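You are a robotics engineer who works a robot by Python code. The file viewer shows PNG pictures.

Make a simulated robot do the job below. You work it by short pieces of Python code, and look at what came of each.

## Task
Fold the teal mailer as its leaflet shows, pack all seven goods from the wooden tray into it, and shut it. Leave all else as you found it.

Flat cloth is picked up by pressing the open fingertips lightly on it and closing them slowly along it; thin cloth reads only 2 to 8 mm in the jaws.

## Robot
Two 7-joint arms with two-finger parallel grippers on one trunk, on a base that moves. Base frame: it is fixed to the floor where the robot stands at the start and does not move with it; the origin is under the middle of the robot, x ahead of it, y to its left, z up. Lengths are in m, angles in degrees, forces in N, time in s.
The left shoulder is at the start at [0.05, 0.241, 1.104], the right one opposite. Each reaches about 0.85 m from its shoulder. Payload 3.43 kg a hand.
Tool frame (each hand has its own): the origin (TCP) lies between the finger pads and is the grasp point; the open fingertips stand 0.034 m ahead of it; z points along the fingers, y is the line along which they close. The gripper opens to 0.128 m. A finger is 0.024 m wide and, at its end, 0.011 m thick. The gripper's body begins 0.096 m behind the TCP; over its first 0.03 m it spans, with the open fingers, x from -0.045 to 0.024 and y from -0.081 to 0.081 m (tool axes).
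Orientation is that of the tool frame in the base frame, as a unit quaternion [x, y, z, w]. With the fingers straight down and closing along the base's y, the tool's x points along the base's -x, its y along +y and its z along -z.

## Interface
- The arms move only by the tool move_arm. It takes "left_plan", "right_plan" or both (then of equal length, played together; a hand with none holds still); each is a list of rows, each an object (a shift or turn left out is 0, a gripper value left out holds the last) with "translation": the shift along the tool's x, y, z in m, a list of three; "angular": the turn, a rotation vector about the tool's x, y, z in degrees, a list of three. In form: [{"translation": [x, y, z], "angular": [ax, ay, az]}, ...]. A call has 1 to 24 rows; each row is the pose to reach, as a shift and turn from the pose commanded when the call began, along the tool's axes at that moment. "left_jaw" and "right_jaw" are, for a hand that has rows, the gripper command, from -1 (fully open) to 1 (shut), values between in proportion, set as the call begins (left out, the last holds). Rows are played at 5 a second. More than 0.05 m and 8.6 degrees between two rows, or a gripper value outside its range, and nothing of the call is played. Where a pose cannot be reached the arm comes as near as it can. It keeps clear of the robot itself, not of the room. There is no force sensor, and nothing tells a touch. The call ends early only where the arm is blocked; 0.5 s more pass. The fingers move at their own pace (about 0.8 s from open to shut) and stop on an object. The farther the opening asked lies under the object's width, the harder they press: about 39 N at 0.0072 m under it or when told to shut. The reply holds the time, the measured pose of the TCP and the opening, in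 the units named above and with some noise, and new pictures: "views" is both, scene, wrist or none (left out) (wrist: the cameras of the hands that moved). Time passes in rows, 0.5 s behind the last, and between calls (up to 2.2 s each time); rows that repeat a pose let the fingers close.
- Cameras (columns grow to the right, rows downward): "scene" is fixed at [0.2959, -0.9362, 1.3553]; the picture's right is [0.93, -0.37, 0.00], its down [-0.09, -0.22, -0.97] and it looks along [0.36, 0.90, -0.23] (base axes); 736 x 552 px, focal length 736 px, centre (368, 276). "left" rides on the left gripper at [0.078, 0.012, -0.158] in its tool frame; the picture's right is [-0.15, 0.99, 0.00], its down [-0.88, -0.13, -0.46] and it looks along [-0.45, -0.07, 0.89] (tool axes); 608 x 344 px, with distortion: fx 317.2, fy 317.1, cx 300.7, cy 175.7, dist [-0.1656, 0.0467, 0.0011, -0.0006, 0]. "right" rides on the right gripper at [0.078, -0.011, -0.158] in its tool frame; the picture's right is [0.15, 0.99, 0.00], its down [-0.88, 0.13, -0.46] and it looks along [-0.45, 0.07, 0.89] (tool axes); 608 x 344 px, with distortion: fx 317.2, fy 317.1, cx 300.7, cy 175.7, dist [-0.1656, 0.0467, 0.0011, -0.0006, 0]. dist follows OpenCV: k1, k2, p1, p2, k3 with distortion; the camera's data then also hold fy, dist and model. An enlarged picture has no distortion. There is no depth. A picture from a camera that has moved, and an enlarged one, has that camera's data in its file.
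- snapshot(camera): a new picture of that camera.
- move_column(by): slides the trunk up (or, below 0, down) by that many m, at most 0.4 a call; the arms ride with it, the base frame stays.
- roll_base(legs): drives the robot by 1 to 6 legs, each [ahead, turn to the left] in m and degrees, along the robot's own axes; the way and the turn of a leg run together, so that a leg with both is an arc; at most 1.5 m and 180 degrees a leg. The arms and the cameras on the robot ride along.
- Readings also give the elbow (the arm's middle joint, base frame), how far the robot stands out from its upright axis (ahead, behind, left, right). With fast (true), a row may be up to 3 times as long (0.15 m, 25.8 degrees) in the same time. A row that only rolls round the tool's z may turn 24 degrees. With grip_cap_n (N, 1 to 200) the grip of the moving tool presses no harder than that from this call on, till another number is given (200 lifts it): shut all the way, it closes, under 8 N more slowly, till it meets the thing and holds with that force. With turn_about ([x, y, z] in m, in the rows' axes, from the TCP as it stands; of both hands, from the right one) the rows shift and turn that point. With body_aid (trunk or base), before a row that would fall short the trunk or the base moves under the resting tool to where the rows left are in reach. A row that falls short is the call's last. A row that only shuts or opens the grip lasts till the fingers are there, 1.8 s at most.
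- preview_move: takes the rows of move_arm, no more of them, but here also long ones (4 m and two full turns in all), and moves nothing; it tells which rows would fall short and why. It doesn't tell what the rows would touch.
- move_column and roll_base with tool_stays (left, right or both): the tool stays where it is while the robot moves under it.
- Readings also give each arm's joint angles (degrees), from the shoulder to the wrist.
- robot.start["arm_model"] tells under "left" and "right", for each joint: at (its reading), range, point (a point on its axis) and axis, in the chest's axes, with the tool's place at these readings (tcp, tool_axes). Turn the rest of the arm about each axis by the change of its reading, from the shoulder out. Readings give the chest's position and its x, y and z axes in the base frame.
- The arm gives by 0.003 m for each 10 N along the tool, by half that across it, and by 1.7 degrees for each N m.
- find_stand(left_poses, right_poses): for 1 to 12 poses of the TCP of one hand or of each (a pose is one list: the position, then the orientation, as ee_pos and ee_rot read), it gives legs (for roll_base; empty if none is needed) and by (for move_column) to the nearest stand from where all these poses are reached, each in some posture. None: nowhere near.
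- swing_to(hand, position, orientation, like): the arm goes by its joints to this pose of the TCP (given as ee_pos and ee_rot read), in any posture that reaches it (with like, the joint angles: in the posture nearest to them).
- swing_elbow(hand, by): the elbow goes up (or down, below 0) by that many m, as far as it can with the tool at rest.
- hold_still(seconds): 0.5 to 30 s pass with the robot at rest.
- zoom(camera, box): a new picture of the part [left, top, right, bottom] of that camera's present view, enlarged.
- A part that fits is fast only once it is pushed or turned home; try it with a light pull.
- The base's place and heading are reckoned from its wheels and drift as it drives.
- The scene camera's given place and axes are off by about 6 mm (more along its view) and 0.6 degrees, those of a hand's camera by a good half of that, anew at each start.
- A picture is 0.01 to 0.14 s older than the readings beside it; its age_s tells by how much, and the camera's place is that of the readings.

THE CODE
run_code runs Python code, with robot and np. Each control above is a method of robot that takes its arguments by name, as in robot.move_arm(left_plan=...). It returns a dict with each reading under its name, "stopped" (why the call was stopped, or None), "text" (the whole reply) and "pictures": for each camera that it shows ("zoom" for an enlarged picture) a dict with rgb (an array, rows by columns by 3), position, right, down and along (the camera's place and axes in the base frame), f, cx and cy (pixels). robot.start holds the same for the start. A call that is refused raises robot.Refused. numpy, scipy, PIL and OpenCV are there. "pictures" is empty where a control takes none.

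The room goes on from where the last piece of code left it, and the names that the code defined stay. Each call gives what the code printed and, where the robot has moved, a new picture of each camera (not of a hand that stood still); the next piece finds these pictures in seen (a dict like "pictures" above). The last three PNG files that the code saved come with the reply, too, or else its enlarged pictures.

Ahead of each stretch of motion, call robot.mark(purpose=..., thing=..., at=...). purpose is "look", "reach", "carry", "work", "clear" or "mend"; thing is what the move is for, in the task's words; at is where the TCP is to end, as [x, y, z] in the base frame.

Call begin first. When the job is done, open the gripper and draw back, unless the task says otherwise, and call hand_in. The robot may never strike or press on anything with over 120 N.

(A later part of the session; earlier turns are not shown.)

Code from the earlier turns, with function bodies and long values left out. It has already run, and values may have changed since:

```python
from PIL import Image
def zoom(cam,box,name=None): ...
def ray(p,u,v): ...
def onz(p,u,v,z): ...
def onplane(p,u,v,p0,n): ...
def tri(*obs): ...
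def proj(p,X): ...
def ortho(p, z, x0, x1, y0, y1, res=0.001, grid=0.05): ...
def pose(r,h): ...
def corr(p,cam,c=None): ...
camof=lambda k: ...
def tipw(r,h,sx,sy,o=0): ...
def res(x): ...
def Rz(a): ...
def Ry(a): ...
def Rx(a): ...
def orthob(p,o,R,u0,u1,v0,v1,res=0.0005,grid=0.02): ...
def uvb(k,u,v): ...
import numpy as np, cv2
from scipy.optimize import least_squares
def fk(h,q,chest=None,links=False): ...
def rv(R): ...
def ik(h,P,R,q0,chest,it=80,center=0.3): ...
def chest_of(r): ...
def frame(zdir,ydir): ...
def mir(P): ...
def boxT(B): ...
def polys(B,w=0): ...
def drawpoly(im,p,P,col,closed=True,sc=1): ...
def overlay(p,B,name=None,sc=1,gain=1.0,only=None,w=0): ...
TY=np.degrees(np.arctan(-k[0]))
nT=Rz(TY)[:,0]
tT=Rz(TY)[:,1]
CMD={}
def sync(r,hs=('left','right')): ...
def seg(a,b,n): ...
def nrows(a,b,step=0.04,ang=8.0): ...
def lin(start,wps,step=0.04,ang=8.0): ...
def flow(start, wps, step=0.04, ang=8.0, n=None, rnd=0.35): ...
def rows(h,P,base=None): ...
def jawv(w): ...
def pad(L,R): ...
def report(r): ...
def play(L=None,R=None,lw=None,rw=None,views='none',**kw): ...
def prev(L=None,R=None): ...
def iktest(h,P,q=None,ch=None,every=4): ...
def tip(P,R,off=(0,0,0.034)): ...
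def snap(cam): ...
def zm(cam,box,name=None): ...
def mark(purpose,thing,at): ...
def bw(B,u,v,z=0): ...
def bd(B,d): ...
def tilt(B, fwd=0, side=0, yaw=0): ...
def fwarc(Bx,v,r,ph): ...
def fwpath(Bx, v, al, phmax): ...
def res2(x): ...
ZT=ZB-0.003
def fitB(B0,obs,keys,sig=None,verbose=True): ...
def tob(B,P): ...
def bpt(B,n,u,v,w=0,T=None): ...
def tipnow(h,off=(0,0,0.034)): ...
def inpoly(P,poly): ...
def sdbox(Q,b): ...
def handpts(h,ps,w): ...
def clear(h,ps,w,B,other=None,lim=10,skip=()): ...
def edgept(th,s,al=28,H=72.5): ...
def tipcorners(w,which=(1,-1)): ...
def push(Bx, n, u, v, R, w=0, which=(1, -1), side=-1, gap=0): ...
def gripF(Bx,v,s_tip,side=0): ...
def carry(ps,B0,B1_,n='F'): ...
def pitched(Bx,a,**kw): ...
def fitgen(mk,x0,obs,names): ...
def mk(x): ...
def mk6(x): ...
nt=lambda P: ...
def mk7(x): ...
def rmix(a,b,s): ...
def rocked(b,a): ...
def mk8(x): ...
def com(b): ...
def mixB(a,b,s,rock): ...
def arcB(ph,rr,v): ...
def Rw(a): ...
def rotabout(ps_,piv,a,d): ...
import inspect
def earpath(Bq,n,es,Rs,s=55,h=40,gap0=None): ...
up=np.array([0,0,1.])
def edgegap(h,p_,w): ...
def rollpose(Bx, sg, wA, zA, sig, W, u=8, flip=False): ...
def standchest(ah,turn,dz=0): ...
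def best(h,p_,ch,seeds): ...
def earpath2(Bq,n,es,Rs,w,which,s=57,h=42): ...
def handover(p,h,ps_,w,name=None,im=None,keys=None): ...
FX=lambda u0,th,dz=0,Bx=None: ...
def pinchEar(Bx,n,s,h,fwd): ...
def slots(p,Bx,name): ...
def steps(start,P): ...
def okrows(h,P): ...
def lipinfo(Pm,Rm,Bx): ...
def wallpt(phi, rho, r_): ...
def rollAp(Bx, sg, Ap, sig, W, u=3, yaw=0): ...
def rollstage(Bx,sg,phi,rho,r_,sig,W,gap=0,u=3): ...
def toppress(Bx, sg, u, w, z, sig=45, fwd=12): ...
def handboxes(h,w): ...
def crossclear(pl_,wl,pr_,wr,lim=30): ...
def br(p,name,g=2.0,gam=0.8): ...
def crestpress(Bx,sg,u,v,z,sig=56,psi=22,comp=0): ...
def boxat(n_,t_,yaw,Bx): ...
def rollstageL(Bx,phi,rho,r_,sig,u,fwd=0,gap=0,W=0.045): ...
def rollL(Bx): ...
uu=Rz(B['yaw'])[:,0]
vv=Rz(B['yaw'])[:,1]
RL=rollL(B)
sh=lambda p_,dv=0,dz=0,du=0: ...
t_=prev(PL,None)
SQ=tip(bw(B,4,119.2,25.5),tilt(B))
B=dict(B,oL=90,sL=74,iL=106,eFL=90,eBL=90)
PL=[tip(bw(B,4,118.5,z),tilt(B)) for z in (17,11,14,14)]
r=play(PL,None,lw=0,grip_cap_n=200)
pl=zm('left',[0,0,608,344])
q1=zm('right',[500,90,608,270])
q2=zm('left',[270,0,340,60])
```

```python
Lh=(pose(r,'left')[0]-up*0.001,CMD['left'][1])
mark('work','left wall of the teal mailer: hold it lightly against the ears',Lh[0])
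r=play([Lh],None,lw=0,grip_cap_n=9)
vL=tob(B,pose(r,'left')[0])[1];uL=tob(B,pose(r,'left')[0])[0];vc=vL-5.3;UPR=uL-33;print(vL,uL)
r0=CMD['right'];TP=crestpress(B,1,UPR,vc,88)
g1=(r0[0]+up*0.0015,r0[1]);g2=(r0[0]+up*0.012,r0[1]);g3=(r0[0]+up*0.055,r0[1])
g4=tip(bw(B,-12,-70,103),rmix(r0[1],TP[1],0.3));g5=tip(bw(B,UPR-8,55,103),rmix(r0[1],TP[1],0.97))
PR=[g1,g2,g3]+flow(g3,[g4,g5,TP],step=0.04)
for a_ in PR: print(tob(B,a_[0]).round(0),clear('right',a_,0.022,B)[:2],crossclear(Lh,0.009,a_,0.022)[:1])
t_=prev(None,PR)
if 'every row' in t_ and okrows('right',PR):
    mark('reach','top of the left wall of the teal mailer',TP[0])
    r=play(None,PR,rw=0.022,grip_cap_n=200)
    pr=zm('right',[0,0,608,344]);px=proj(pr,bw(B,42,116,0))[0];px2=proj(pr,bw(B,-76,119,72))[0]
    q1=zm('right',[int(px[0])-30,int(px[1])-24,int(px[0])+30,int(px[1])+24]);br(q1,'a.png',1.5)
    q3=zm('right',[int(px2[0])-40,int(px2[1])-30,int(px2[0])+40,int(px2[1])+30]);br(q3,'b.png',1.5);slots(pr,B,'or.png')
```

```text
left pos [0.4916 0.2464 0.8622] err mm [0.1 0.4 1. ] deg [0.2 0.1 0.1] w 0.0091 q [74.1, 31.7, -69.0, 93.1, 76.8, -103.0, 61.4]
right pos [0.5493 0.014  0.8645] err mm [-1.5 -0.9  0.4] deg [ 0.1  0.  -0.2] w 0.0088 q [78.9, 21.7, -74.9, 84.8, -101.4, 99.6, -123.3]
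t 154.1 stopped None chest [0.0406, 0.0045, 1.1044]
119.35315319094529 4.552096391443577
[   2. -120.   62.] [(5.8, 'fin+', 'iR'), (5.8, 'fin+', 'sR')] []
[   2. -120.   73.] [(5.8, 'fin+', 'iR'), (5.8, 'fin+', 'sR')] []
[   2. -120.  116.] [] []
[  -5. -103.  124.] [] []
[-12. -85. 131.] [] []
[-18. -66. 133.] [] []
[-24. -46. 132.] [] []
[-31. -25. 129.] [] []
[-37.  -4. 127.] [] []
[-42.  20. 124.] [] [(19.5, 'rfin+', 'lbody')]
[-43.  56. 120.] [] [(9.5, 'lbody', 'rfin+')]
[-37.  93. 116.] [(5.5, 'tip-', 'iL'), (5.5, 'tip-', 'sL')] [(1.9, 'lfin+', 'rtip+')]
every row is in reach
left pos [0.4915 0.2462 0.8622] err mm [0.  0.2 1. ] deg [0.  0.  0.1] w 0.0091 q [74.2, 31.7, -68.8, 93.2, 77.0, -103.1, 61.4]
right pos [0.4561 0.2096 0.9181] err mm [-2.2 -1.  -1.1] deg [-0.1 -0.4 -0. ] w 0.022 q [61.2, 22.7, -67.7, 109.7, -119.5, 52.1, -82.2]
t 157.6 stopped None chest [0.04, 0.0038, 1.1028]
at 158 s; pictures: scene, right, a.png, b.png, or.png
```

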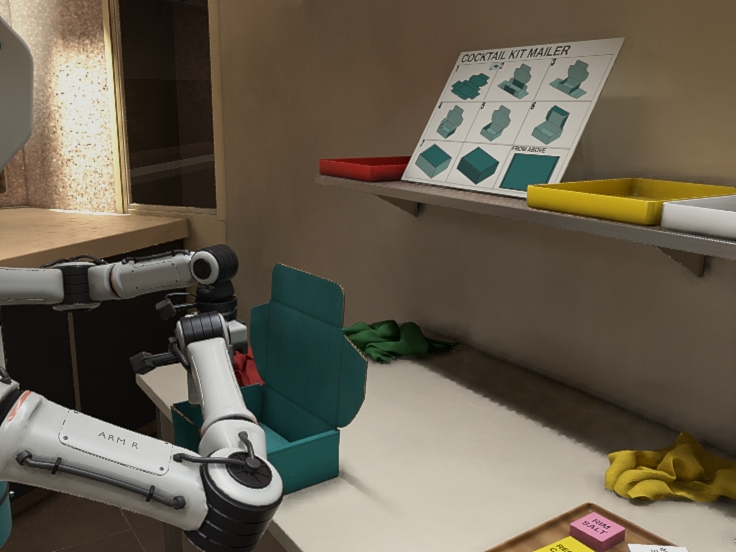

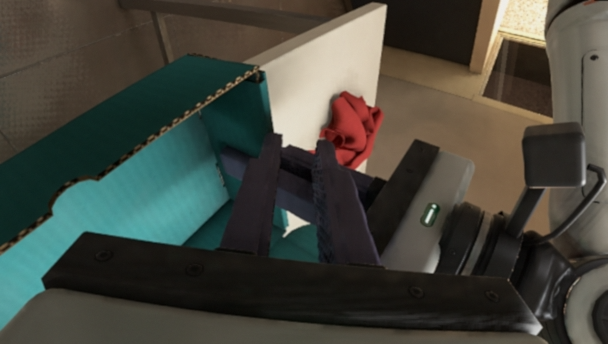

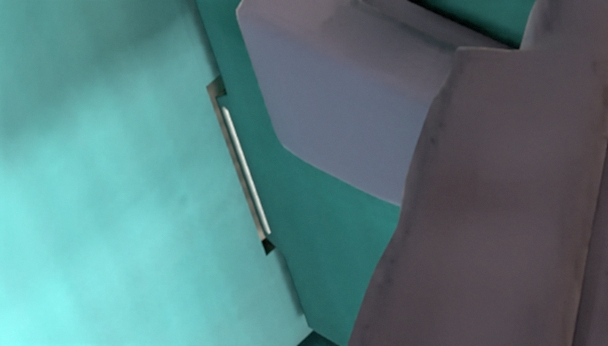

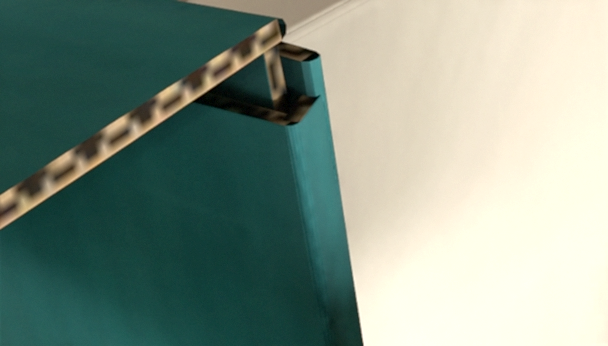

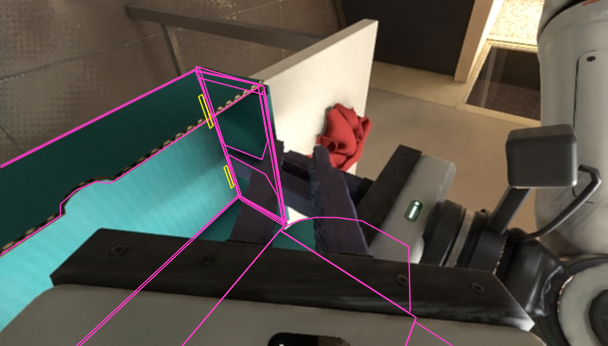

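```python
PR=[crestpress(B,1,UPR+1,vc,z,comp=c) for z,c in ((84,0),(78,0),(72,0),(65,1.0),(59,2.0),(55.5,2.6),(55.5,2.6))]
mark('work','left wall of the teal mailer: press its top down till the tabs click',PR[-1][0])
r=play(None,PR,rw=0)
print('L',tob(B,pose(r,'left')[0]).round(1))
Pm,Rm=pose(r,'right');C=tipcorners(0)@Rm.T+Pm;print(np.array([tob(B,c) for c in C]).round(1)[[2,3,6,7]])
pr=zm('right',[0,0,608,344]);px=proj(pr,bw(B,42,116,0))[0];px2=proj(pr,bw(B,-76,119,72))[0]
q1=zm('right',[int(px[0])-34,int(px[1])-24,int(px[0])+26,int(px[1])+24]);br(q1,'a.png',1.5)
q3=zm('right',[int(px2[0])-40,int(px2[1])-40,int(px2[0])+40,int(px2[1])+20]);br(q3,'b.png',1.5)
q2=zm('left',[20,80,150,260]);br(q2,'c.png',1.6)
```

```text
left pos [0.4897 0.2493 0.862 ] err mm [-1.8  3.3  0.8] deg [-0.1 -0.1  0. ] w 0.0094 q [74.0, 32.0, -68.8, 93.0, 76.9, -102.8, 60.9]
right pos [0.4588 0.209  0.8985] err mm [-0.8 -4.5 11.8] deg [ 1.5 -0.1  0.2] w 0.0 q [58.4, 23.2, -68.7, 108.1, -120.4, 48.0, -84.8]
t 159.1 stopped None chest [0.0383, 0.0027, 1.1019]
L [  3.5 122.6  58.5]
[[-35.2 128.   85.6]
 [-12.9 119.1  85.6]
 [-39.4 117.5  67.9]
 [-17.1 108.6  67.8]]
at 159 s; pictures: scene, right, a.png, b.png, c.png
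```

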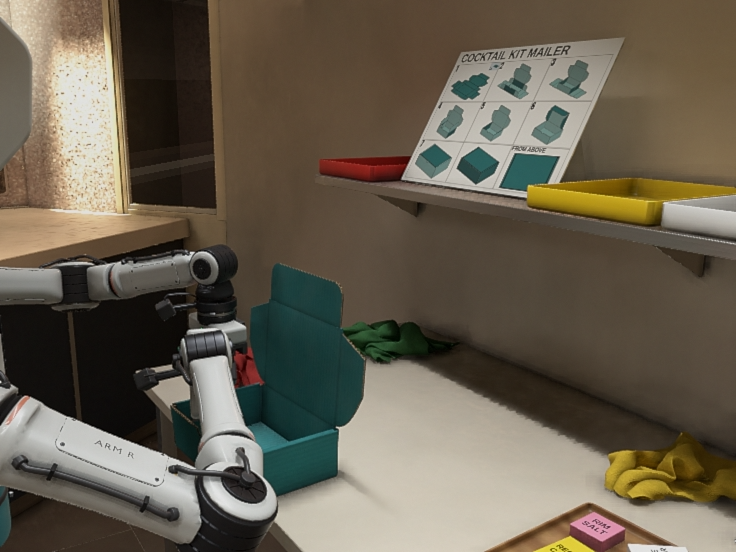

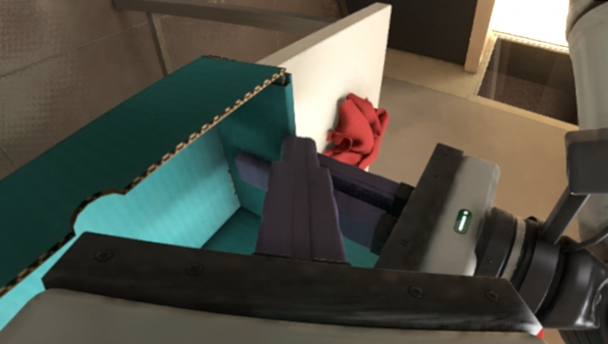

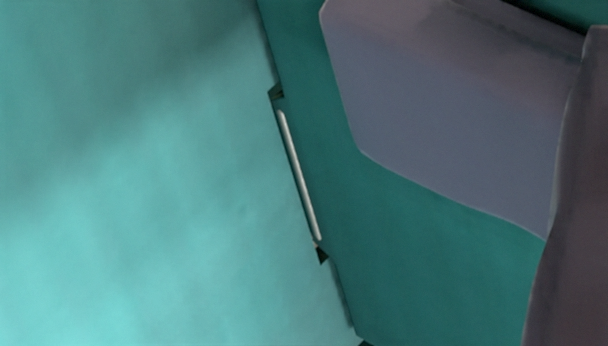

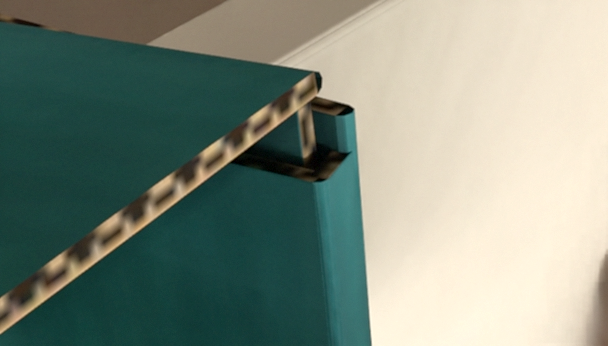

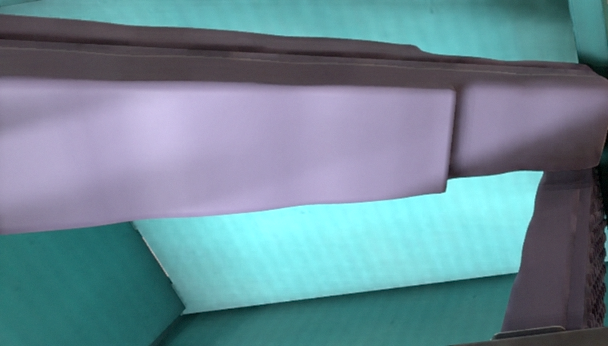

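```python
B=dict(B,sL=85,iL=95)
TBL=dict(x=0,y=0,z=ZT,yaw=TY)
def P3(n_,t_,z): return nT*n_+tT*t_+up*z
r0=CMD['right']
k1=crestpress(B,1,UPR,vc,73);k2=crestpress(B,1,UPR-5,vc-18,96)
STG=(P3(0.42,-0.46,1.0),tilt(TBL,fwd=8))
k3=tip(bw(B,-45,-60,135),rmix(r0[1],STG[1],0.35))
PR=[k1,k2]+flow(k2,[k3,STG],step=0.048)
Bt=boxat(0.531,0.0,TY,B)
Lg=carry(Lh,B,Bt,'base')
PL=[Lh]*4+seg(Lh,Lg,4);PL+=[PL[-1]]*(len(PR)-len(PL))
print(len(PR),steps(r0,PR));print([crossclear(a_,0.009,b_,0.05)[:1] for a_,b_ in zip(PL,PR)][:6],[clear('right',b_,0.09,B)[:1] for b_ in PR][:8])
t_=prev(PL,PR)
```

```text
14 [(18, 0.0), (30, 0.0), (47, 6.0), (47, 6.0), (47, 5.6), (47, 5.0), (47, 4.7), (47, 4.5), (47, 4.4), (47, 4.4), (47, 4.4), (47, 4.4), (47, 4.4), (47, 4.4)]
[[(-1.1, 'lfin+', 'rtip+')], [(0.7, 'lbody', 'rfin+')], [(2.7, 'lbody', 'rtip+')], [(24.2, 'rtip+', 'lbody')], [], []] [[(7.1, 'fin-', 'F')], [], [], [], [], [], [], []]
every row is in reach
at 159 s; pictures: scene
```

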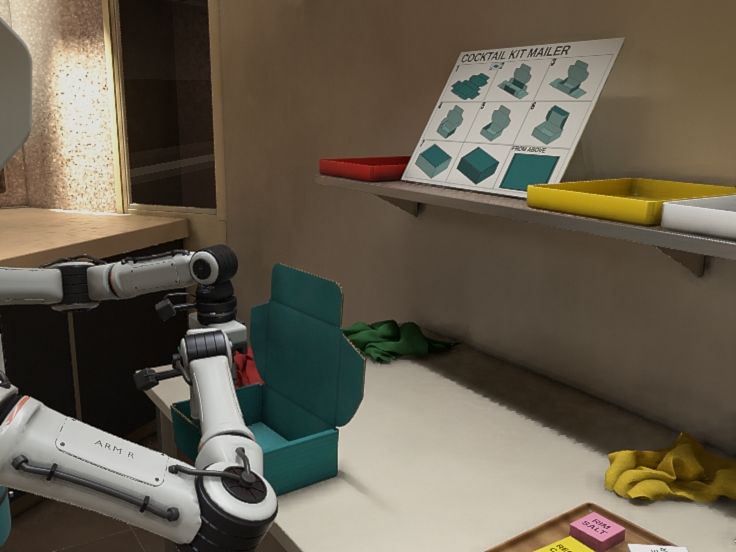

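```python
mark('clear','left wall of the teal mailer',PR[3][0])
r=play(None,PR[:4])
PL2=seg(Lh,Lg,5);PL2+=[PL2[-1]]*(len(PR)-4-len(PL2))
mark('reach','goods in the wooden tray (left hand squares the mailer)',STG[0])
r=play(PL2,PR[4:],lw=0,rw=0.128)
B=Bt;uu=Rz(B['yaw'])[:,0];vv=Rz(B['yaw'])[:,1]
V0=zm('right',[0,0,608,344],'a.png');pl=zm('left',[0,0,608,344]);slots(pl,B,'ol.png');ps=zm('scene',[150,250,480,520]);overlay(ps,B,'os.png')
```

```text
left pos [0.4904 0.2468 0.8628] err mm [-1.1  0.8  1.6] deg [0.  0.  0.1] w 0.0093 q [74.2, 31.8, -68.9, 93.2, 76.9, -103.0, 61.3]
right pos [0.4734 0.0996 0.9488] err mm [-2.  -2.  -1.3] deg [ 0.3 -0.2 -0.1] w 0.0 q [69.1, 37.4, -63.3, 116.7, -101.1, 64.2, -92.0]
t 160.4 stopped None chest [0.0402, 0.0038, 1.1019]
left pos [0.5014 0.2243 0.8619] err mm [0.  2.  0.7] deg [ 0.5 -0.1  0.2] w 0.0093 q [74.9, 27.2, -69.8, 89.9, 76.0, -103.1, 59.4]
right pos [ 0.5022 -0.3664  0.9996] err mm [-0.3  1.7 -0.4] deg [-0.1  0.2 -0.1] w 0.1277 q [78.5, 84.7, -52.9, 108.2, -86.0, 107.4, -156.7]
t 163.5 stopped None chest [0.0398, 0.0033, 1.1039]
at 164 s; pictures: scene, right, left, a.png, ol.png, os.png
```

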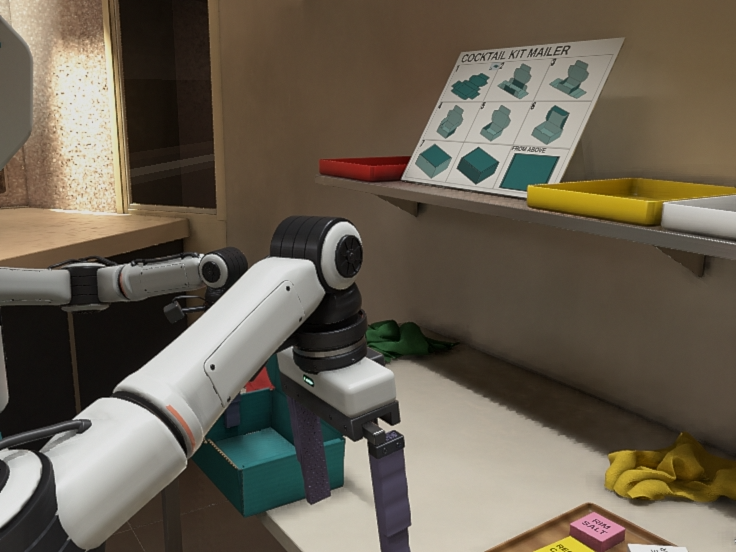

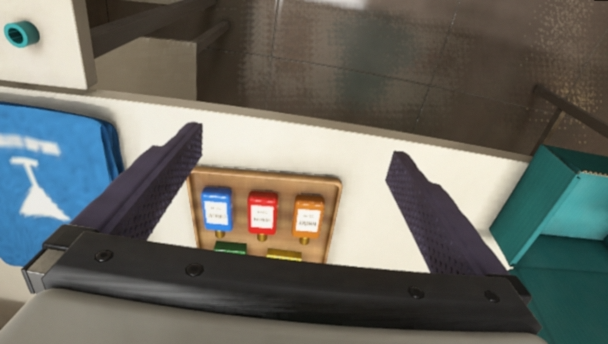

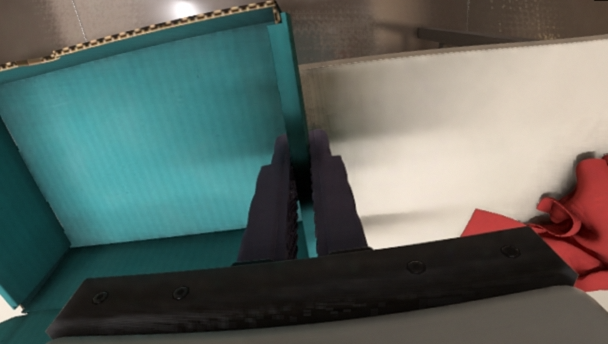

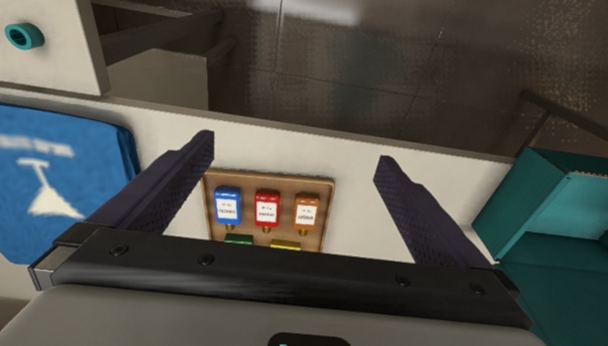

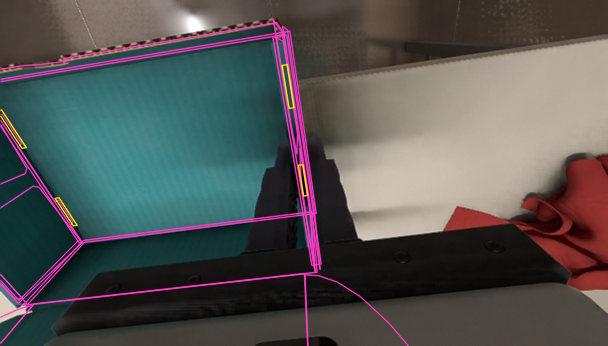

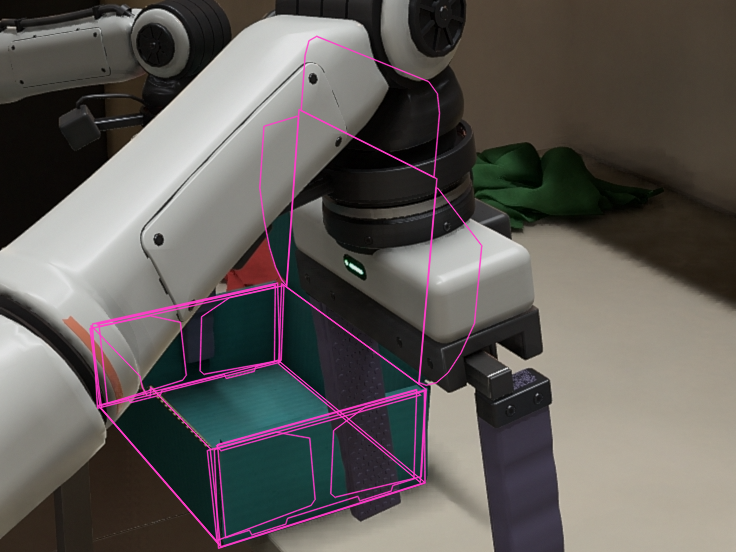

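```python
V1=zm('right',[180,165,350,265],'a.png');V1b=zm('right',[190,180,290,262],'b.png')
for z in (0.7,0.8,0.9): print(z,nt(onz(V0,(107,95),z)),nt(onz(V0,(85,0),z)))
print('tray',[nt(onz(V0,p_,ZT+0.015)) for p_ in ((203,170),(335,180))])
s1=zm('scene',[500,480,700,552],'c.png')
print(r['right_elbow'],r['left_elbow'],r['stands out'])
```

```text
Traceback (most recent call last):
  File "code143", line 2, in <module>
    for z in (0.7,0.8,0.9): print(z,nt(onz(V0,(107,95),z)),nt(onz(V0,(85,0),z)))
                                       ~~~^^^^^^^^^^^^^^^
TypeError: onz() missing 1 required positional argument: 'z'
at 164 s; pictures: a.png, b.png
```

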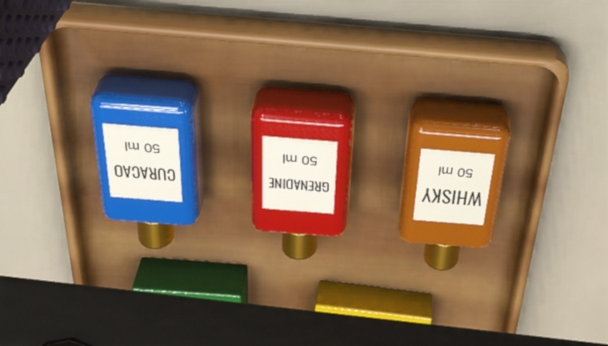

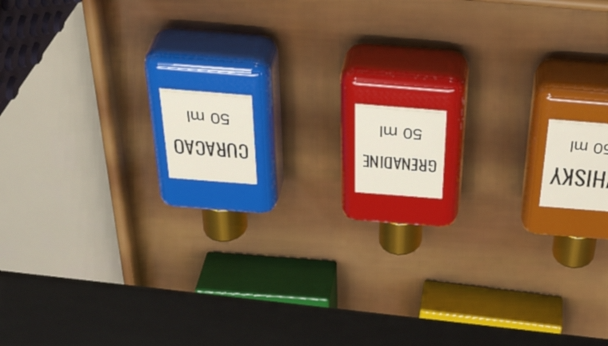

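```python
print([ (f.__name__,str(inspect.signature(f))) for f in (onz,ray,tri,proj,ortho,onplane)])
for z in (0.7,0.8,0.9): print(z,nt(onz(V0,107,95,z)),nt(onz(V0,85,0,z)))
print('tray',[nt(onz(V0,*p_,ZT+0.015)) for p_ in ((203,170),(335,180))])
s1=zm('scene',[500,480,700,552],'c.png')
print(nt(np.array(r['right_elbow'])),nt(np.array(r['left_elbow'])),r['stands out'])
```

```text
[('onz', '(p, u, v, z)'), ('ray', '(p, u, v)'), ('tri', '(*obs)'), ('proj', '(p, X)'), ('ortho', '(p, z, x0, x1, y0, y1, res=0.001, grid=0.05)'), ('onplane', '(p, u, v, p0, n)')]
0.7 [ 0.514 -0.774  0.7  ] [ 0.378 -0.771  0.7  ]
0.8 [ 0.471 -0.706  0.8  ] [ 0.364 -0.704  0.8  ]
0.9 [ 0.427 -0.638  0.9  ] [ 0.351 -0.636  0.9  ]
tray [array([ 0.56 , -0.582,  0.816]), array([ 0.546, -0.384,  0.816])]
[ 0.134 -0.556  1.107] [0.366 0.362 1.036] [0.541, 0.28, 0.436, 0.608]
at 164 s; pictures: c.png
```

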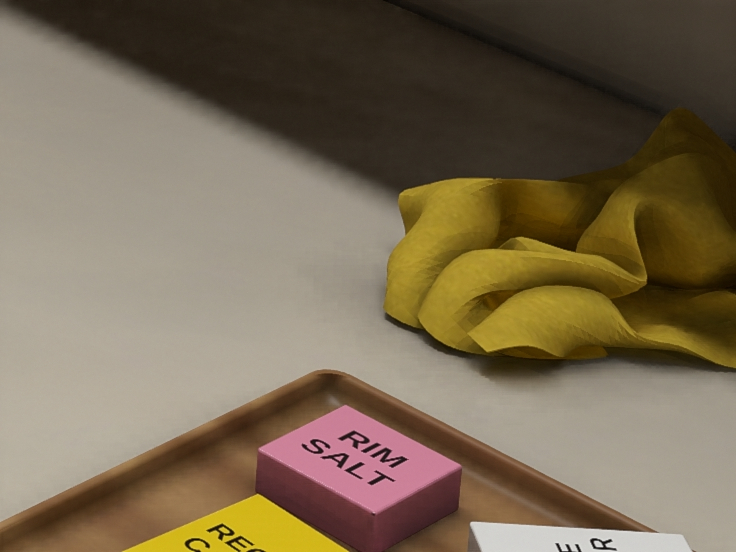

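```python
Lpre=pose(r,'left');Bpre=dict(B)
mark('carry','teal mailer: slide it fully onto the table, and bring the tray in reach',CMD['left'][0]+nT*0.21)
r=robot.roll_base(legs=[[0.21,0]])
print(r['stopped'],r['robot x, y, heading'],r['chest position'])
sync(r)
Lpost=pose(r,'left');M=Lpost[1]@Lpre[1].T;dyaw=np.degrees(np.arctan2(M[1,0],M[0,0]))
c=Rz(dyaw)@(bw(B,0,0)-Lpre[0])+Lpost[0];B=dict(B,x=c[0],y=c[1],yaw=B['yaw']+dyaw);print(nt(c),dyaw,Lpost[0]-Lpre[0])
uu=Rz(B['yaw'])[:,0];vv=Rz(B['yaw'])[:,1]
V2=zm('right',[0,0,608,344],'a.png');pl=zm('left',[0,0,608,344]);slots(pl,B,'ol.png');V3=zm('right',[130,20,400,255],'b.png')
```

```text
None [0.2467, 0.0453, 11.1] [0.2441, 0.0437, 1.1035]
[ 0.739 -0.003  0.804] 0.11379768193701745 [0.2045 0.0385 0.    ]
at 165 s; pictures: scene, right, left, a.png, ol.png, b.png
```

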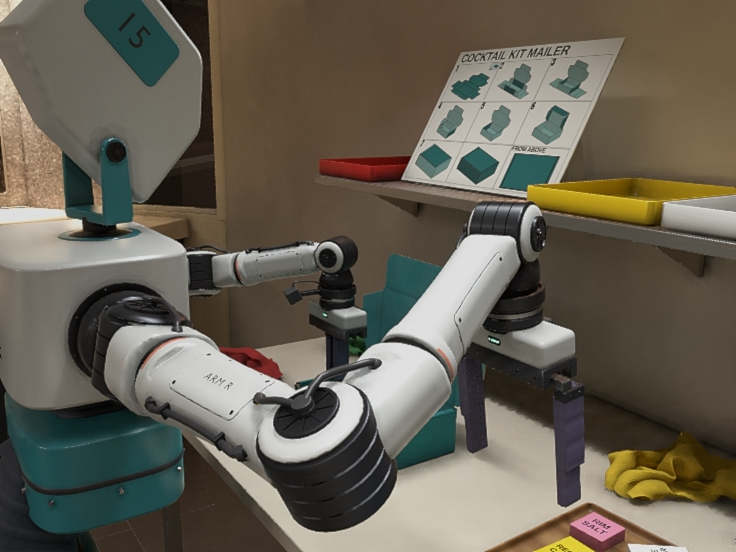

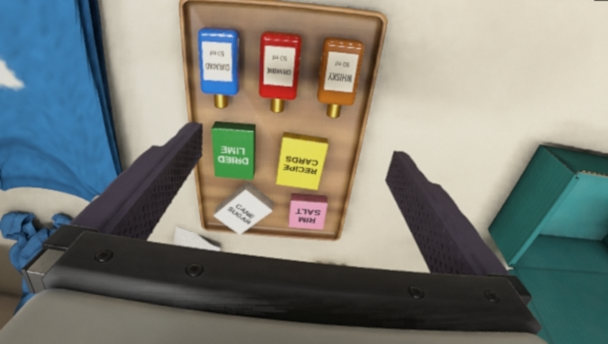

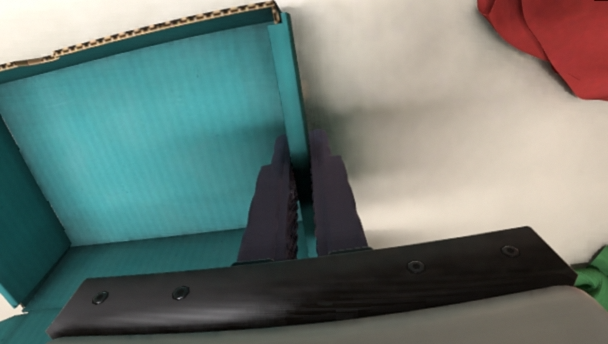

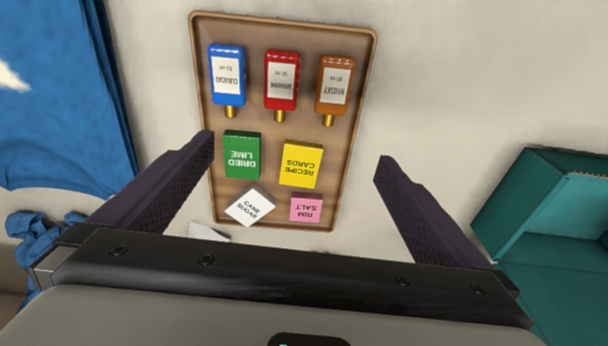

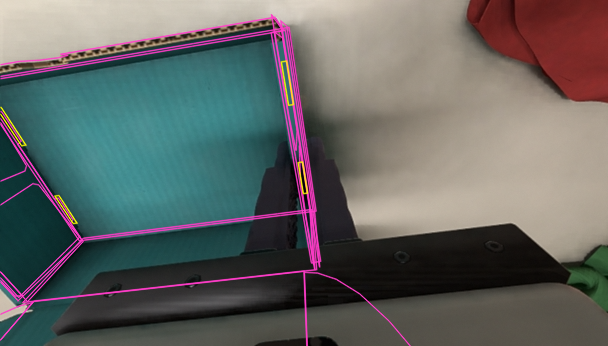

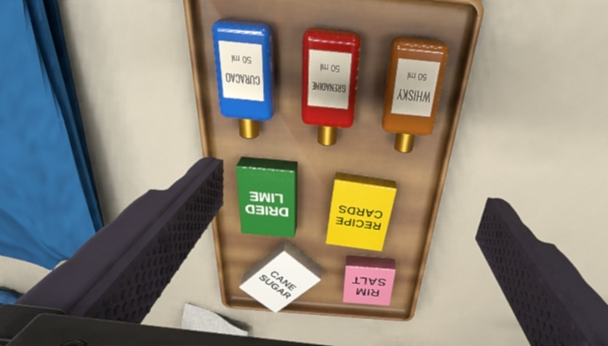

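```python
V4=zm('right',[180,15,380,128],'a.png');V5=zm('right',[175,115,385,235],'b.png');lf=zm('scene',[395,30,635,200],'c.png')
```

```text
at 165 s; pictures: a.png, b.png, c.png
```

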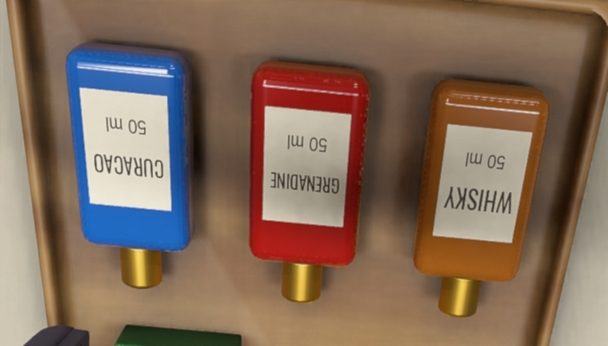

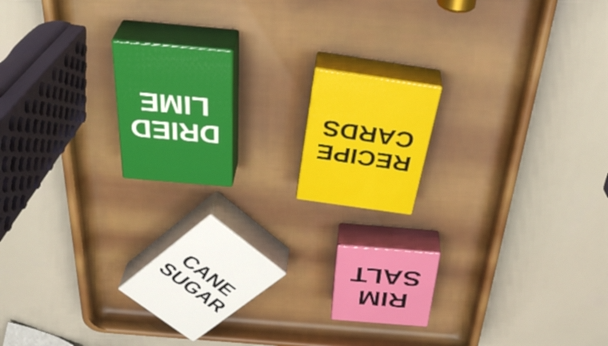

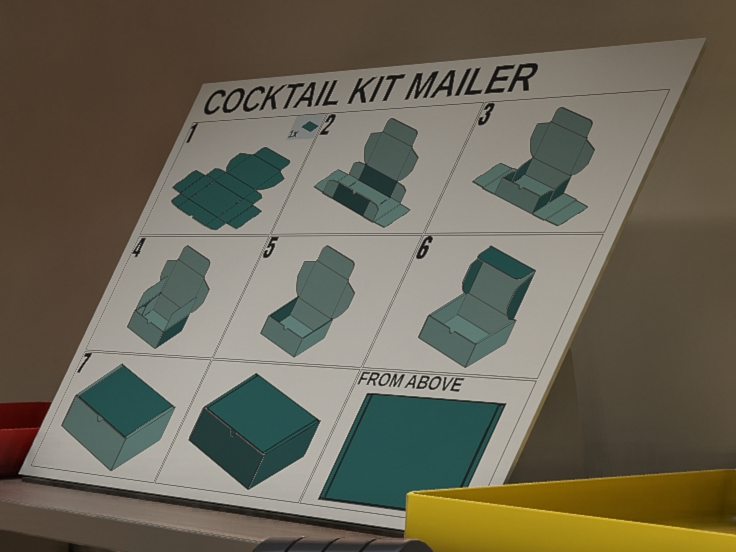

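```python
lab={'curacao':([(80,88),(168,96),(171,211),(90,203)],[(102,123),(178,128),(181,202),(107,198)]),'grenadine':([(265,106),(350,113),(343,227),(262,220)],[(262,135),(338,140),(335,214),(262,210)]),'whisky':([(447,124),(531,133),(512,243),(433,235)],[(421,148),(497,154),(484,226),(412,221)])}
def tri2(oa,ob_):
    A=np.zeros((3,3));b=np.zeros(3)
    for p_,px in (oa,ob_):
        d=ray(p_,*px);d=d/np.linalg.norm(d);M=np.eye(3)-np.outer(d,d);A+=M;b+=M@p_['position']
    X=np.linalg.solve(A,b);return X
for k,(a,b) in lab.items():
    X=np.array([tri2((V4,p1),(V1,p2)) for p1,p2 in zip(a,b)]);print(k,[nt(x) for x in X],(X[:,2].mean()-ZT)*1e3)
Z0=ZT+0.004
def gcorner(g,sx,sy,top): return np.array([g['x'],g['y'],Z0+(g['h'] if top else 0)])+Rz(g['yaw'])@np.array([sx*g['a']/2,sy*g['b']/2,0])
def fitbox(p_,top,bot,yaw0):
    # corner order: (-,-),(-,+),(+,+),(+,-)  a along the local x
    S=[(-1,-1),(-1,1),(1,1),(1,-1)];c0=onz(p_,*np.mean(top,0),Z0+0.025)
    mk=lambda x:dict(x=x[0],y=x[1],yaw=x[2]*100,a=x[3],b=x[4],h=x[5])
    def f(x):
        g=mk(x);o=[]
        for s_,px in zip(S,top): o+=list(proj(p_,gcorner(g,*s_,1))[0]-px)
        for i,px in bot.items(): o+=list(proj(p_,gcorner(g,*S[i],0))[0]-px)
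        return o
    s=least_squares(f,[c0[0],c0[1],yaw0/100,0.06,0.05,0.025],x_scale=0.01);g=mk(s.x);print(nt(np.array([g['x'],g['y'],0]))[:2],'yaw',round(g['yaw'],1),np.round(s.x[3:]*1e3,1),'res',np.abs(s.fun).max().round(1));return g
G={}
G['lime']=fitbox(V5,[(113,40),(237,52),(233,185),(122,178)],{0:(122,20),1:(238,30)},TY)
G['cards']=fitbox(V5,[(314,68),(441,86),(412,214),(298,199)],{0:(318,52),1:(441,70)},TY)
G['salt']=fitbox(V5,[(336,244),(440,252),(428,326),(332,319)],{0:(340,225),1:(439,231)},TY)
G['sugar']=fitbox(V5,[(211,214),(286,273),(193,339),(120,288)],{0:(217,191),1:(289,249),3:(126,265)},TY-40)
```

```text
Traceback (most recent call last):
  File "code147", line 8, in <module>
    X=np.array([tri2((V4,p1),(V1,p2)) for p1,p2 in zip(a,b)]);print(k,[nt(x) for x in X],(X[:,2].mean()-ZT)*1e3)
                ~~~~^^^^^^^^^^^^^^^^^
  File "code147", line 5, in tri2
    d=ray(p_,*px);d=d/np.linalg.norm(d);M=np.eye(3)-np.outer(d,d);A+=M;b+=M@p_['position']
                                          ~~~~~~~~~^~~~~~~~~~~~~~
ValueError: operands could not be broadcast together with shapes (3,3) (6,6)
at 165 s; pictures: none, as the robot has not moved
```

```python
def tri2(*obs_):
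    A=np.zeros((3,3));b=np.zeros(3)
    for p_,px in obs_:
        o_,d=ray(p_,*px);d=d/np.linalg.norm(d);M=np.eye(3)-np.outer(d,d);A+=M;b+=M@o_
    return np.linalg.solve(A,b)
for k,(a,b) in lab.items():
    X=np.array([tri2((V4,p1),(V1,p2)) for p1,p2 in zip(a,b)]);print(k,[nt(x).tolist() for x in X],(X[:,2].mean()-ZT)*1e3)
Z0=ZT+0.004
def gcorner(g,sx,sy,top): return np.array([g['x'],g['y'],Z0+(g['h'] if top else 0)])+Rz(g['yaw'])@np.array([sx*g['a']/2,sy*g['b']/2,0])
def fitbox(p_,top,bot,yaw0):
    S=[(-1,-1),(-1,1),(1,1),(1,-1)];c0=onz(p_,*np.mean(top,0),Z0+0.025)
    mk=lambda x:dict(x=x[0],y=x[1],yaw=x[2]*100,a=x[3],b=x[4],h=x[5])
    def f(x):
        g=mk(x);o=[]
        for s_,px in zip(S,top): o+=list(proj(p_,gcorner(g,*s_,1))[0]-px)
        for i,px in bot.items(): o+=list(proj(p_,gcorner(g,*S[i],0))[0]-px)
        return o
    s=least_squares(f,[c0[0],c0[1],yaw0/100,0.06,0.05,0.025],x_scale=0.01);g=mk(s.x);print(nt(np.array([g['x'],g['y'],0]))[:2],'yaw',round(g['yaw'],1),np.round(s.x[3:]*1e3,1),'res',np.abs(s.fun).max().round(1));return g
G={}
G['lime']=fitbox(V5,[(113,40),(237,52),(233,185),(122,178)],{0:(122,20),1:(238,30)},TY)
G['cards']=fitbox(V5,[(314,68),(441,86),(412,214),(298,199)],{0:(318,52),1:(441,70)},TY)
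G['salt']=fitbox(V5,[(336,244),(440,252),(428,326),(332,319)],{0:(340,225),1:(439,231)},TY)
G['sugar']=fitbox(V5,[(211,214),(286,273),(193,339),(120,288)],{0:(217,191),1:(289,249),3:(126,265)},TY-40)
print('lime front',nt(tri2((V5,(122,20)),(V1,(141,258)))),nt(tri2((V5,(238,30)),(V1,(247,265)))),'cards',nt(tri2((V5,(318,52)),(V1,(320,281)))),nt(tri2((V5,(441,70)),(V1,(430,293)))))
```

```text
curacao [[0.605, -0.562, 0.824], [0.603, -0.532, 0.823], [0.643, -0.53, 0.824], [0.644, -0.56, 0.825]] 23.509543871740867
grenadine [[0.601, -0.498, 0.823], [0.599, -0.468, 0.823], [0.639, -0.465, 0.824], [0.641, -0.496, 0.825]] 23.56528622097198
whisky [[0.597, -0.434, 0.824], [0.596, -0.404, 0.823], [0.635, -0.401, 0.825], [0.636, -0.432, 0.826]] 23.930712251936658
[ 0.735 -0.524] yaw 14.7 [68.4 49.8 18.7] res 2.5
[ 0.739 -0.441] yaw 11.4 [69.1 54.1 14.5] res 1.2
[ 0.819 -0.42 ] yaw 15.6 [49.5 49.6 15.5] res 1.5
[ 0.828 -0.509] yaw -27.2 [68.9 48.5 17.6] res 1.2
lime front [ 0.703 -0.551  0.804] [ 0.7   -0.502  0.803] cards [ 0.705 -0.467  0.803] [ 0.705 -0.414  0.803]
at 165 s; pictures: none, as the robot has not moved
```

```python
def orthont(p_,z,n0,n1,t0,t1,res=0.0004,grid=0.01):
    ns=np.arange(n1,n0,-res);ts=np.arange(t1,t0,-res);N,T=np.meshgrid(ns,ts,indexing='ij')
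    X=N[...,None]*nT+T[...,None]*tT+np.array([0,0,z]);uv=proj(p_,X.reshape(-1,3)).reshape(*N.shape,2).astype(np.float32)
    im=cv2.remap(p_['rgb'],uv[...,0],uv[...,1],cv2.INTER_CUBIC)
    for n_ in np.arange(np.ceil(n0/grid)*grid,n1,grid):
        y=int(round((n1-n_)/res));cv2.line(im,(0,y),(8,y),(255,255,255),1)
        if round(n_/grid)%2==0: cv2.putText(im,'%d'%round(n_*1e3),(9,y+4),0,0.35,(255,255,255),1)
    for t_ in np.arange(np.ceil(t0/grid)*grid,t1,grid):
        x=int(round((t1-t_)/res));cv2.line(im,(x,0),(x,8),(255,255,255),1)
        if round(t_/grid)%2==0: cv2.putText(im,'%d'%round(-t_*1e3),(x-10,20),0,0.35,(255,255,255),1)
    return im
V6=zm('right',[165,0,400,133]);V7=zm('right',[170,115,400,246])
a=orthont(V6,ZT+0.016,0.54,0.71,-0.60,-0.36,0.0003);Image.fromarray(a).save('a.png')
b=orthont(V7,Z0,0.69,0.90,-0.59,-0.36,0.0003);Image.fromarray(b).save('b.png')
Z1=zm('right',[180,20,260,66]);Z2=zm('right',[325,30,405,76]);Image.fromarray(np.vstack([Z1['rgb'],Z2['rgb']])).save('c.png')
print(nt(V6['position']))
```

```text
[ 0.527 -0.469  1.149]
at 165 s; pictures: a.png, b.png, c.png
```

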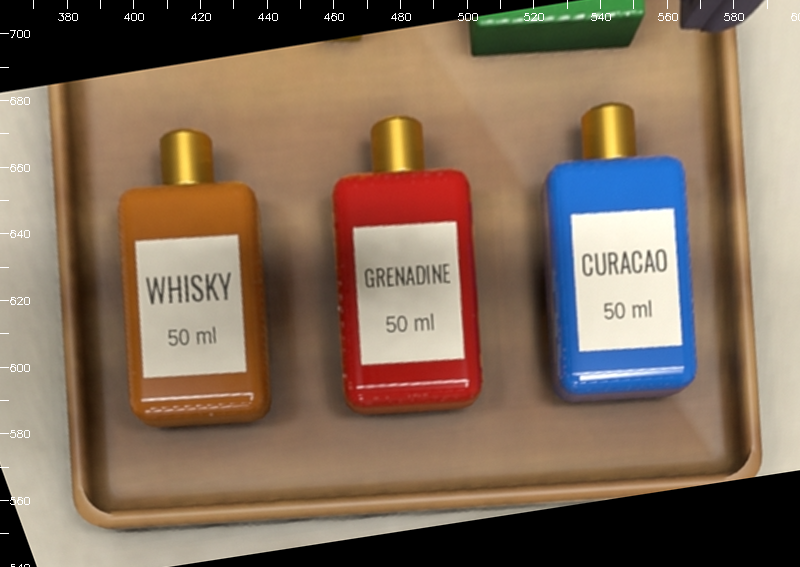

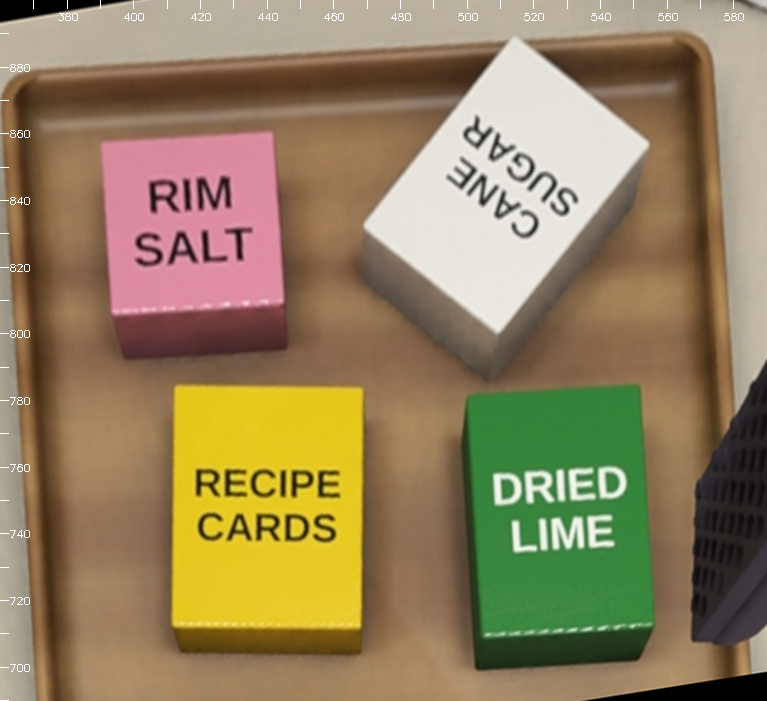

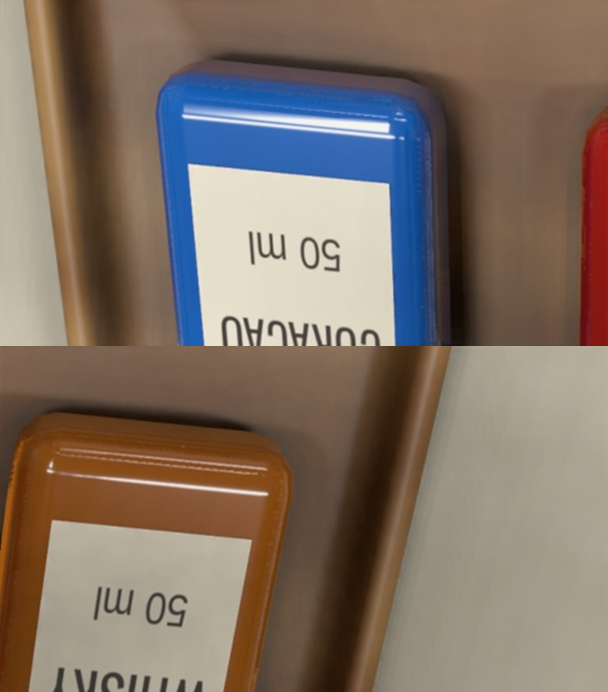

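```python
def flapgrip(Bx,sg,beta,flip,back=0,xt=106,dt=27):
    n='flL' if sg>0 else 'flR';T=boxT(Bx);Rf=T[n][0];X=Rf[:,0];D=Rf[:,1]*sg;N=Rf[:,2]
    z=-(np.cos(np.radians(beta))*X+np.sin(np.radians(beta))*D);R=frame(z,N*(1 if flip else -1))
    return tip(bpt(Bx,n,152+xt,sg*(110+dt),-1.5,T=T)-z*back/1e3,R)
def flappath(Bx,sg,beta,flip,n1=9,n2=6,lid1=54):
    P=[]
    for s in np.linspace(0,1,n1+1): 
        b=dict(Bx,flL=91*s,flR=91*s,lid=Bx['lid']+(14-Bx['lid'])*s*s);P.append(flapgrip(b,sg,beta,flip))
    for s in np.linspace(0,1,n2+1)[1:]:
        b=dict(Bx,flL=91,flR=91,lid=14+(lid1-14)*s);P.append(flapgrip(b,sg,beta,flip))
    return P
c0,Rc=chest_of(r)
def chain(h,P,ch,seeds):
    res=[]
    for q0 in seeds:
        q=q0;m=99;e=0;Q=[]
        for p_ in P:
            q,e1,a1,mg=ik(h,p_[0],p_[1],q,ch);m=min(m,mg);e=max(e,e1+a1/300);Q.append(q)
        res.append((e>0.002,-m,Q,e))
    b=min(res,key=lambda x:x[:2]);return round(-b[1]),round(b[3],4),b[2][0].round(0).tolist(),b[2][-1].round(0).tolist()
for dz in (0.05,0.11):
  for beta in (15,30):
    for flip in (0,1):
        for h,sg in (('left',1),('right',-1)):
            P=flappath(B,sg,beta,flip)[::3];q=np.array(r[h+'_joint angles'],float);seeds=[q.copy(),q.copy()];seeds[0][6]=0;seeds[1][6]=sg*150
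            print(dz,beta,flip,h,'cam0',np.round([P[0][1][:,0]@uu,P[0][1][:,0]@vv],1),chain(h,P,(c0+up*dz,Rc),seeds))
```

```text
0.05 15 0 left cam0 [-0.  1.] (5, np.float64(0.0), [94.0, 21.0, -79.0, 50.0, 101.0, -99.0, -57.0], [66.0, 36.0, -98.0, 139.0, -4.0, -104.0, 97.0])
0.05 15 0 right cam0 [0. 1.] (0, np.float64(0.0), [96.0, 20.0, -85.0, 48.0, -74.0, 97.0, -58.0], [101.0, 20.0, -129.0, 138.0, -164.0, 100.0, 132.0])
0.05 15 1 left cam0 [ 0. -1.] (0, np.float64(0.2173), [92.0, 21.0, -75.0, 50.0, 98.0, -101.0, 123.0], [9.0, 18.0, -46.0, 139.0, 151.0, 87.0, 45.0])
0.05 15 1 right cam0 [-0. -1.] (0, np.float64(0.2135), [96.0, 20.0, -85.0, 48.0, -74.0, 97.0, 122.0], [82.0, 31.0, -113.0, 138.0, 5.0, -103.0, 111.0])
0.05 30 0 left cam0 [-0.1  0.9] (7, np.float64(0.0), [86.0, 28.0, -68.0, 53.0, 105.0, -96.0, -60.0], [36.0, 36.0, -86.0, 133.0, -41.0, -94.0, 84.0])
0.05 30 0 right cam0 [0.1 0.9] (0, np.float64(0.0058), [90.0, 27.0, -76.0, 52.0, -69.0, 93.0, -61.0], [103.0, -2.0, -147.0, 133.0, -164.0, 113.0, 157.0])
0.05 30 1 left cam0 [ 0.1 -0.9] (0, np.float64(0.2012), [86.0, 28.0, -66.0, 53.0, 103.0, -97.0, 120.0], [-10.0, 14.0, -41.0, 133.0, 128.0, 57.0, 50.0])
0.05 30 1 right cam0 [-0.1 -0.9] (0, np.float64(0.1977), [91.0, 28.0, -79.0, 52.0, -67.0, 92.0, 118.0], [44.0, 35.0, -93.0, 133.0, -38.0, -97.0, 88.0])
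0.11 15 0 left cam0 [-0.  1.] (12, np.float64(0.0), [87.0, 22.0, -77.0, 53.0, 97.0, -95.0, -58.0], [46.0, 37.0, -91.0, 132.0, -19.0, -95.0, 90.0])
0.11 15 0 right cam0 [0. 1.] (0, np.float64(0.0), [90.0, 21.0, -83.0, 51.0, -79.0, 92.0, -58.0], [101.0, 6.0, -144.0, 131.0, -164.0, 97.0, 150.0])
0.11 15 1 left cam0 [ 0. -1.] (0, np.float64(0.1823), [85.0, 22.0, -72.0, 53.0, 93.0, -97.0, 123.0], [-9.0, 9.0, -36.0, 132.0, 144.0, 65.0, 37.0])
0.11 15 1 right cam0 [-0. -1.] (0, np.float64(0.1797), [89.0, 21.0, -81.0, 51.0, -80.0, 93.0, 122.0], [55.0, 35.0, -99.0, 131.0, -15.0, -97.0, 96.0])
0.11 30 0 left cam0 [-0.1  0.9] (11, np.float64(0.0), [80.0, 29.0, -68.0, 54.0, 102.0, -91.0, -63.0], [25.0, 36.0, -81.0, 124.0, -50.0, -84.0, 88.0])
0.11 30 0 right cam0 [0.1 0.9] (0, np.float64(0.0296), [83.0, 28.0, -75.0, 53.0, -72.0, 88.0, -64.0], [93.0, -4.0, -147.0, 123.0, -164.0, 114.0, 156.0])
0.11 30 1 left cam0 [ 0.1 -0.9] (0, np.float64(0.0333), [78.0, 28.0, -64.0, 54.0, 99.0, -93.0, 118.0], [-34.0, -23.0, -14.0, 125.0, -18.0, -14.0, 172.0])
0.11 30 1 right cam0 [-0.1 -0.9] (0, np.float64(0.192), [83.0, 28.0, -75.0, 53.0, -73.0, 88.0, 116.0], [33.0, 35.0, -89.0, 123.0, -47.0, -89.0, 92.0])
at 165 s; pictures: none, as the robot has not moved
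```

```python
Z0=ZT+0.0035
def mkg(n_,t_,yaw,a,b,h): 
    P=P3(n_,t_,0);return dict(x=P[0],y=P[1],yaw=yaw,a=a,b=b,h=h,z=Z0)
G['grenadine']=mkg(0.6225,-0.4822,TY+3,0.070,0.040,0.020);G['whisky']=mkg(0.6185,-0.4183,TY+3,0.070,0.040,0.020);G['curacao']=mkg(0.6262,-0.5463,TY+3,0.070,0.040,0.020)
for k in ('lime','cards','salt','sugar'): G[k]['z']=Z0
def gbox(g): return np.array([[np.array([g['x'],g['y'],g['z']+z*g['h']])+Rz(g['yaw'])@np.array([sx*g['a']/2,sy*g['b']/2,0]) for sx,sy in ((-1,-1),(-1,1),(1,1),(1,-1))] for z in (0,1)])
def gover(p_,gs,name,im=None):
    im=np.ascontiguousarray(p_['rgb'].copy()) if im is None else im
    for g in gs:
        C=gbox(g);drawpoly(im,p_,C[1],(0,255,255))
        for i in range(4): drawpoly(im,p_,C[:,i],(0,255,255),closed=False)
    Image.fromarray(im).save(name);return im
def ggrip(g,hy,fwd=8,tipz=0.0055,dx=0,dy=0):
    R=tilt(dict(yaw=g['yaw']+hy),fwd=fwd);F=Rz(g['yaw']+hy)
    return tip(np.array([g['x'],g['y'],g['z']+tipz])+F@np.array([dx+0.001,dy,0]),R)
lift=lambda p_,dz:(p_[0]+up*dz,p_[1])
GP=ggrip(G['grenadine'],0)
r0=CMD['right']
PR=flow(r0,[lift(GP,0.085),lift(GP,0.04)],step=0.03)
l0=CMD['left'];PK=flapgrip(B,1,20,0,back=60);PK=(bw(B,75,235,165),PK[1])
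m1=lift(l0,0.0015);m2=lift(l0,0.012);m3=lift(l0,0.055);m4=(bw(B,10,135,138),rmix(l0[1],PK[1],0.15))
PL=[m1,m2,m3]+flow(m3,[m4,PK],step=0.03)
n_=max(len(PL),len(PR));PR=flow(r0,[lift(GP,0.085),lift(GP,0.04)],n=n_)
print(n_,[clear('left',a_,0.03,B)[:1] for a_ in PL])
t_=prev(PL,PR)
if 'every row' in t_ and okrows('left',PL):
    mark('reach','grenadine bottle (left hand clears the mailer)',GP[0])
    r=play(PL,PR,lw=0.03,rw=0.052,grip_cap_n=20)
    pr=zm('right',[0,0,608,344]);gover(pr,G.values(),'a.png');pl=zm('left',[0,0,608,344]);slots(pl,B,'ol.png');ps=zm('scene',[280,230,520,480],'os.png')
```

```text
15 [[(8.3, 'tip-', 'iL')], [(8.3, 'tip-', 'iL')], [], [], [], [], [], [], [], [], [], [], [], [], []]
every row is in reach
left pos [0.7537 0.3901 0.9684] err mm [ 1.7  1.6 -0.1] deg [-0.3  0.1 -0. ] w 0.0301 q [86.7, 34.9, -63.7, 58.6, 96.2, -106.2, -61.5]
right pos [ 0.7021 -0.3512  0.883 ] err mm [ 0.3 -0.4 -0.2] deg [-0.3  0.1 -0.3] w 0.0521 q [65.1, 94.7, -63.7, 112.4, -89.8, 83.1, -164.8]
t 169.9 stopped None chest [0.2457, 0.0443, 1.102]
at 170 s; pictures: scene, right, left, a.png, ol.png, os.png
```

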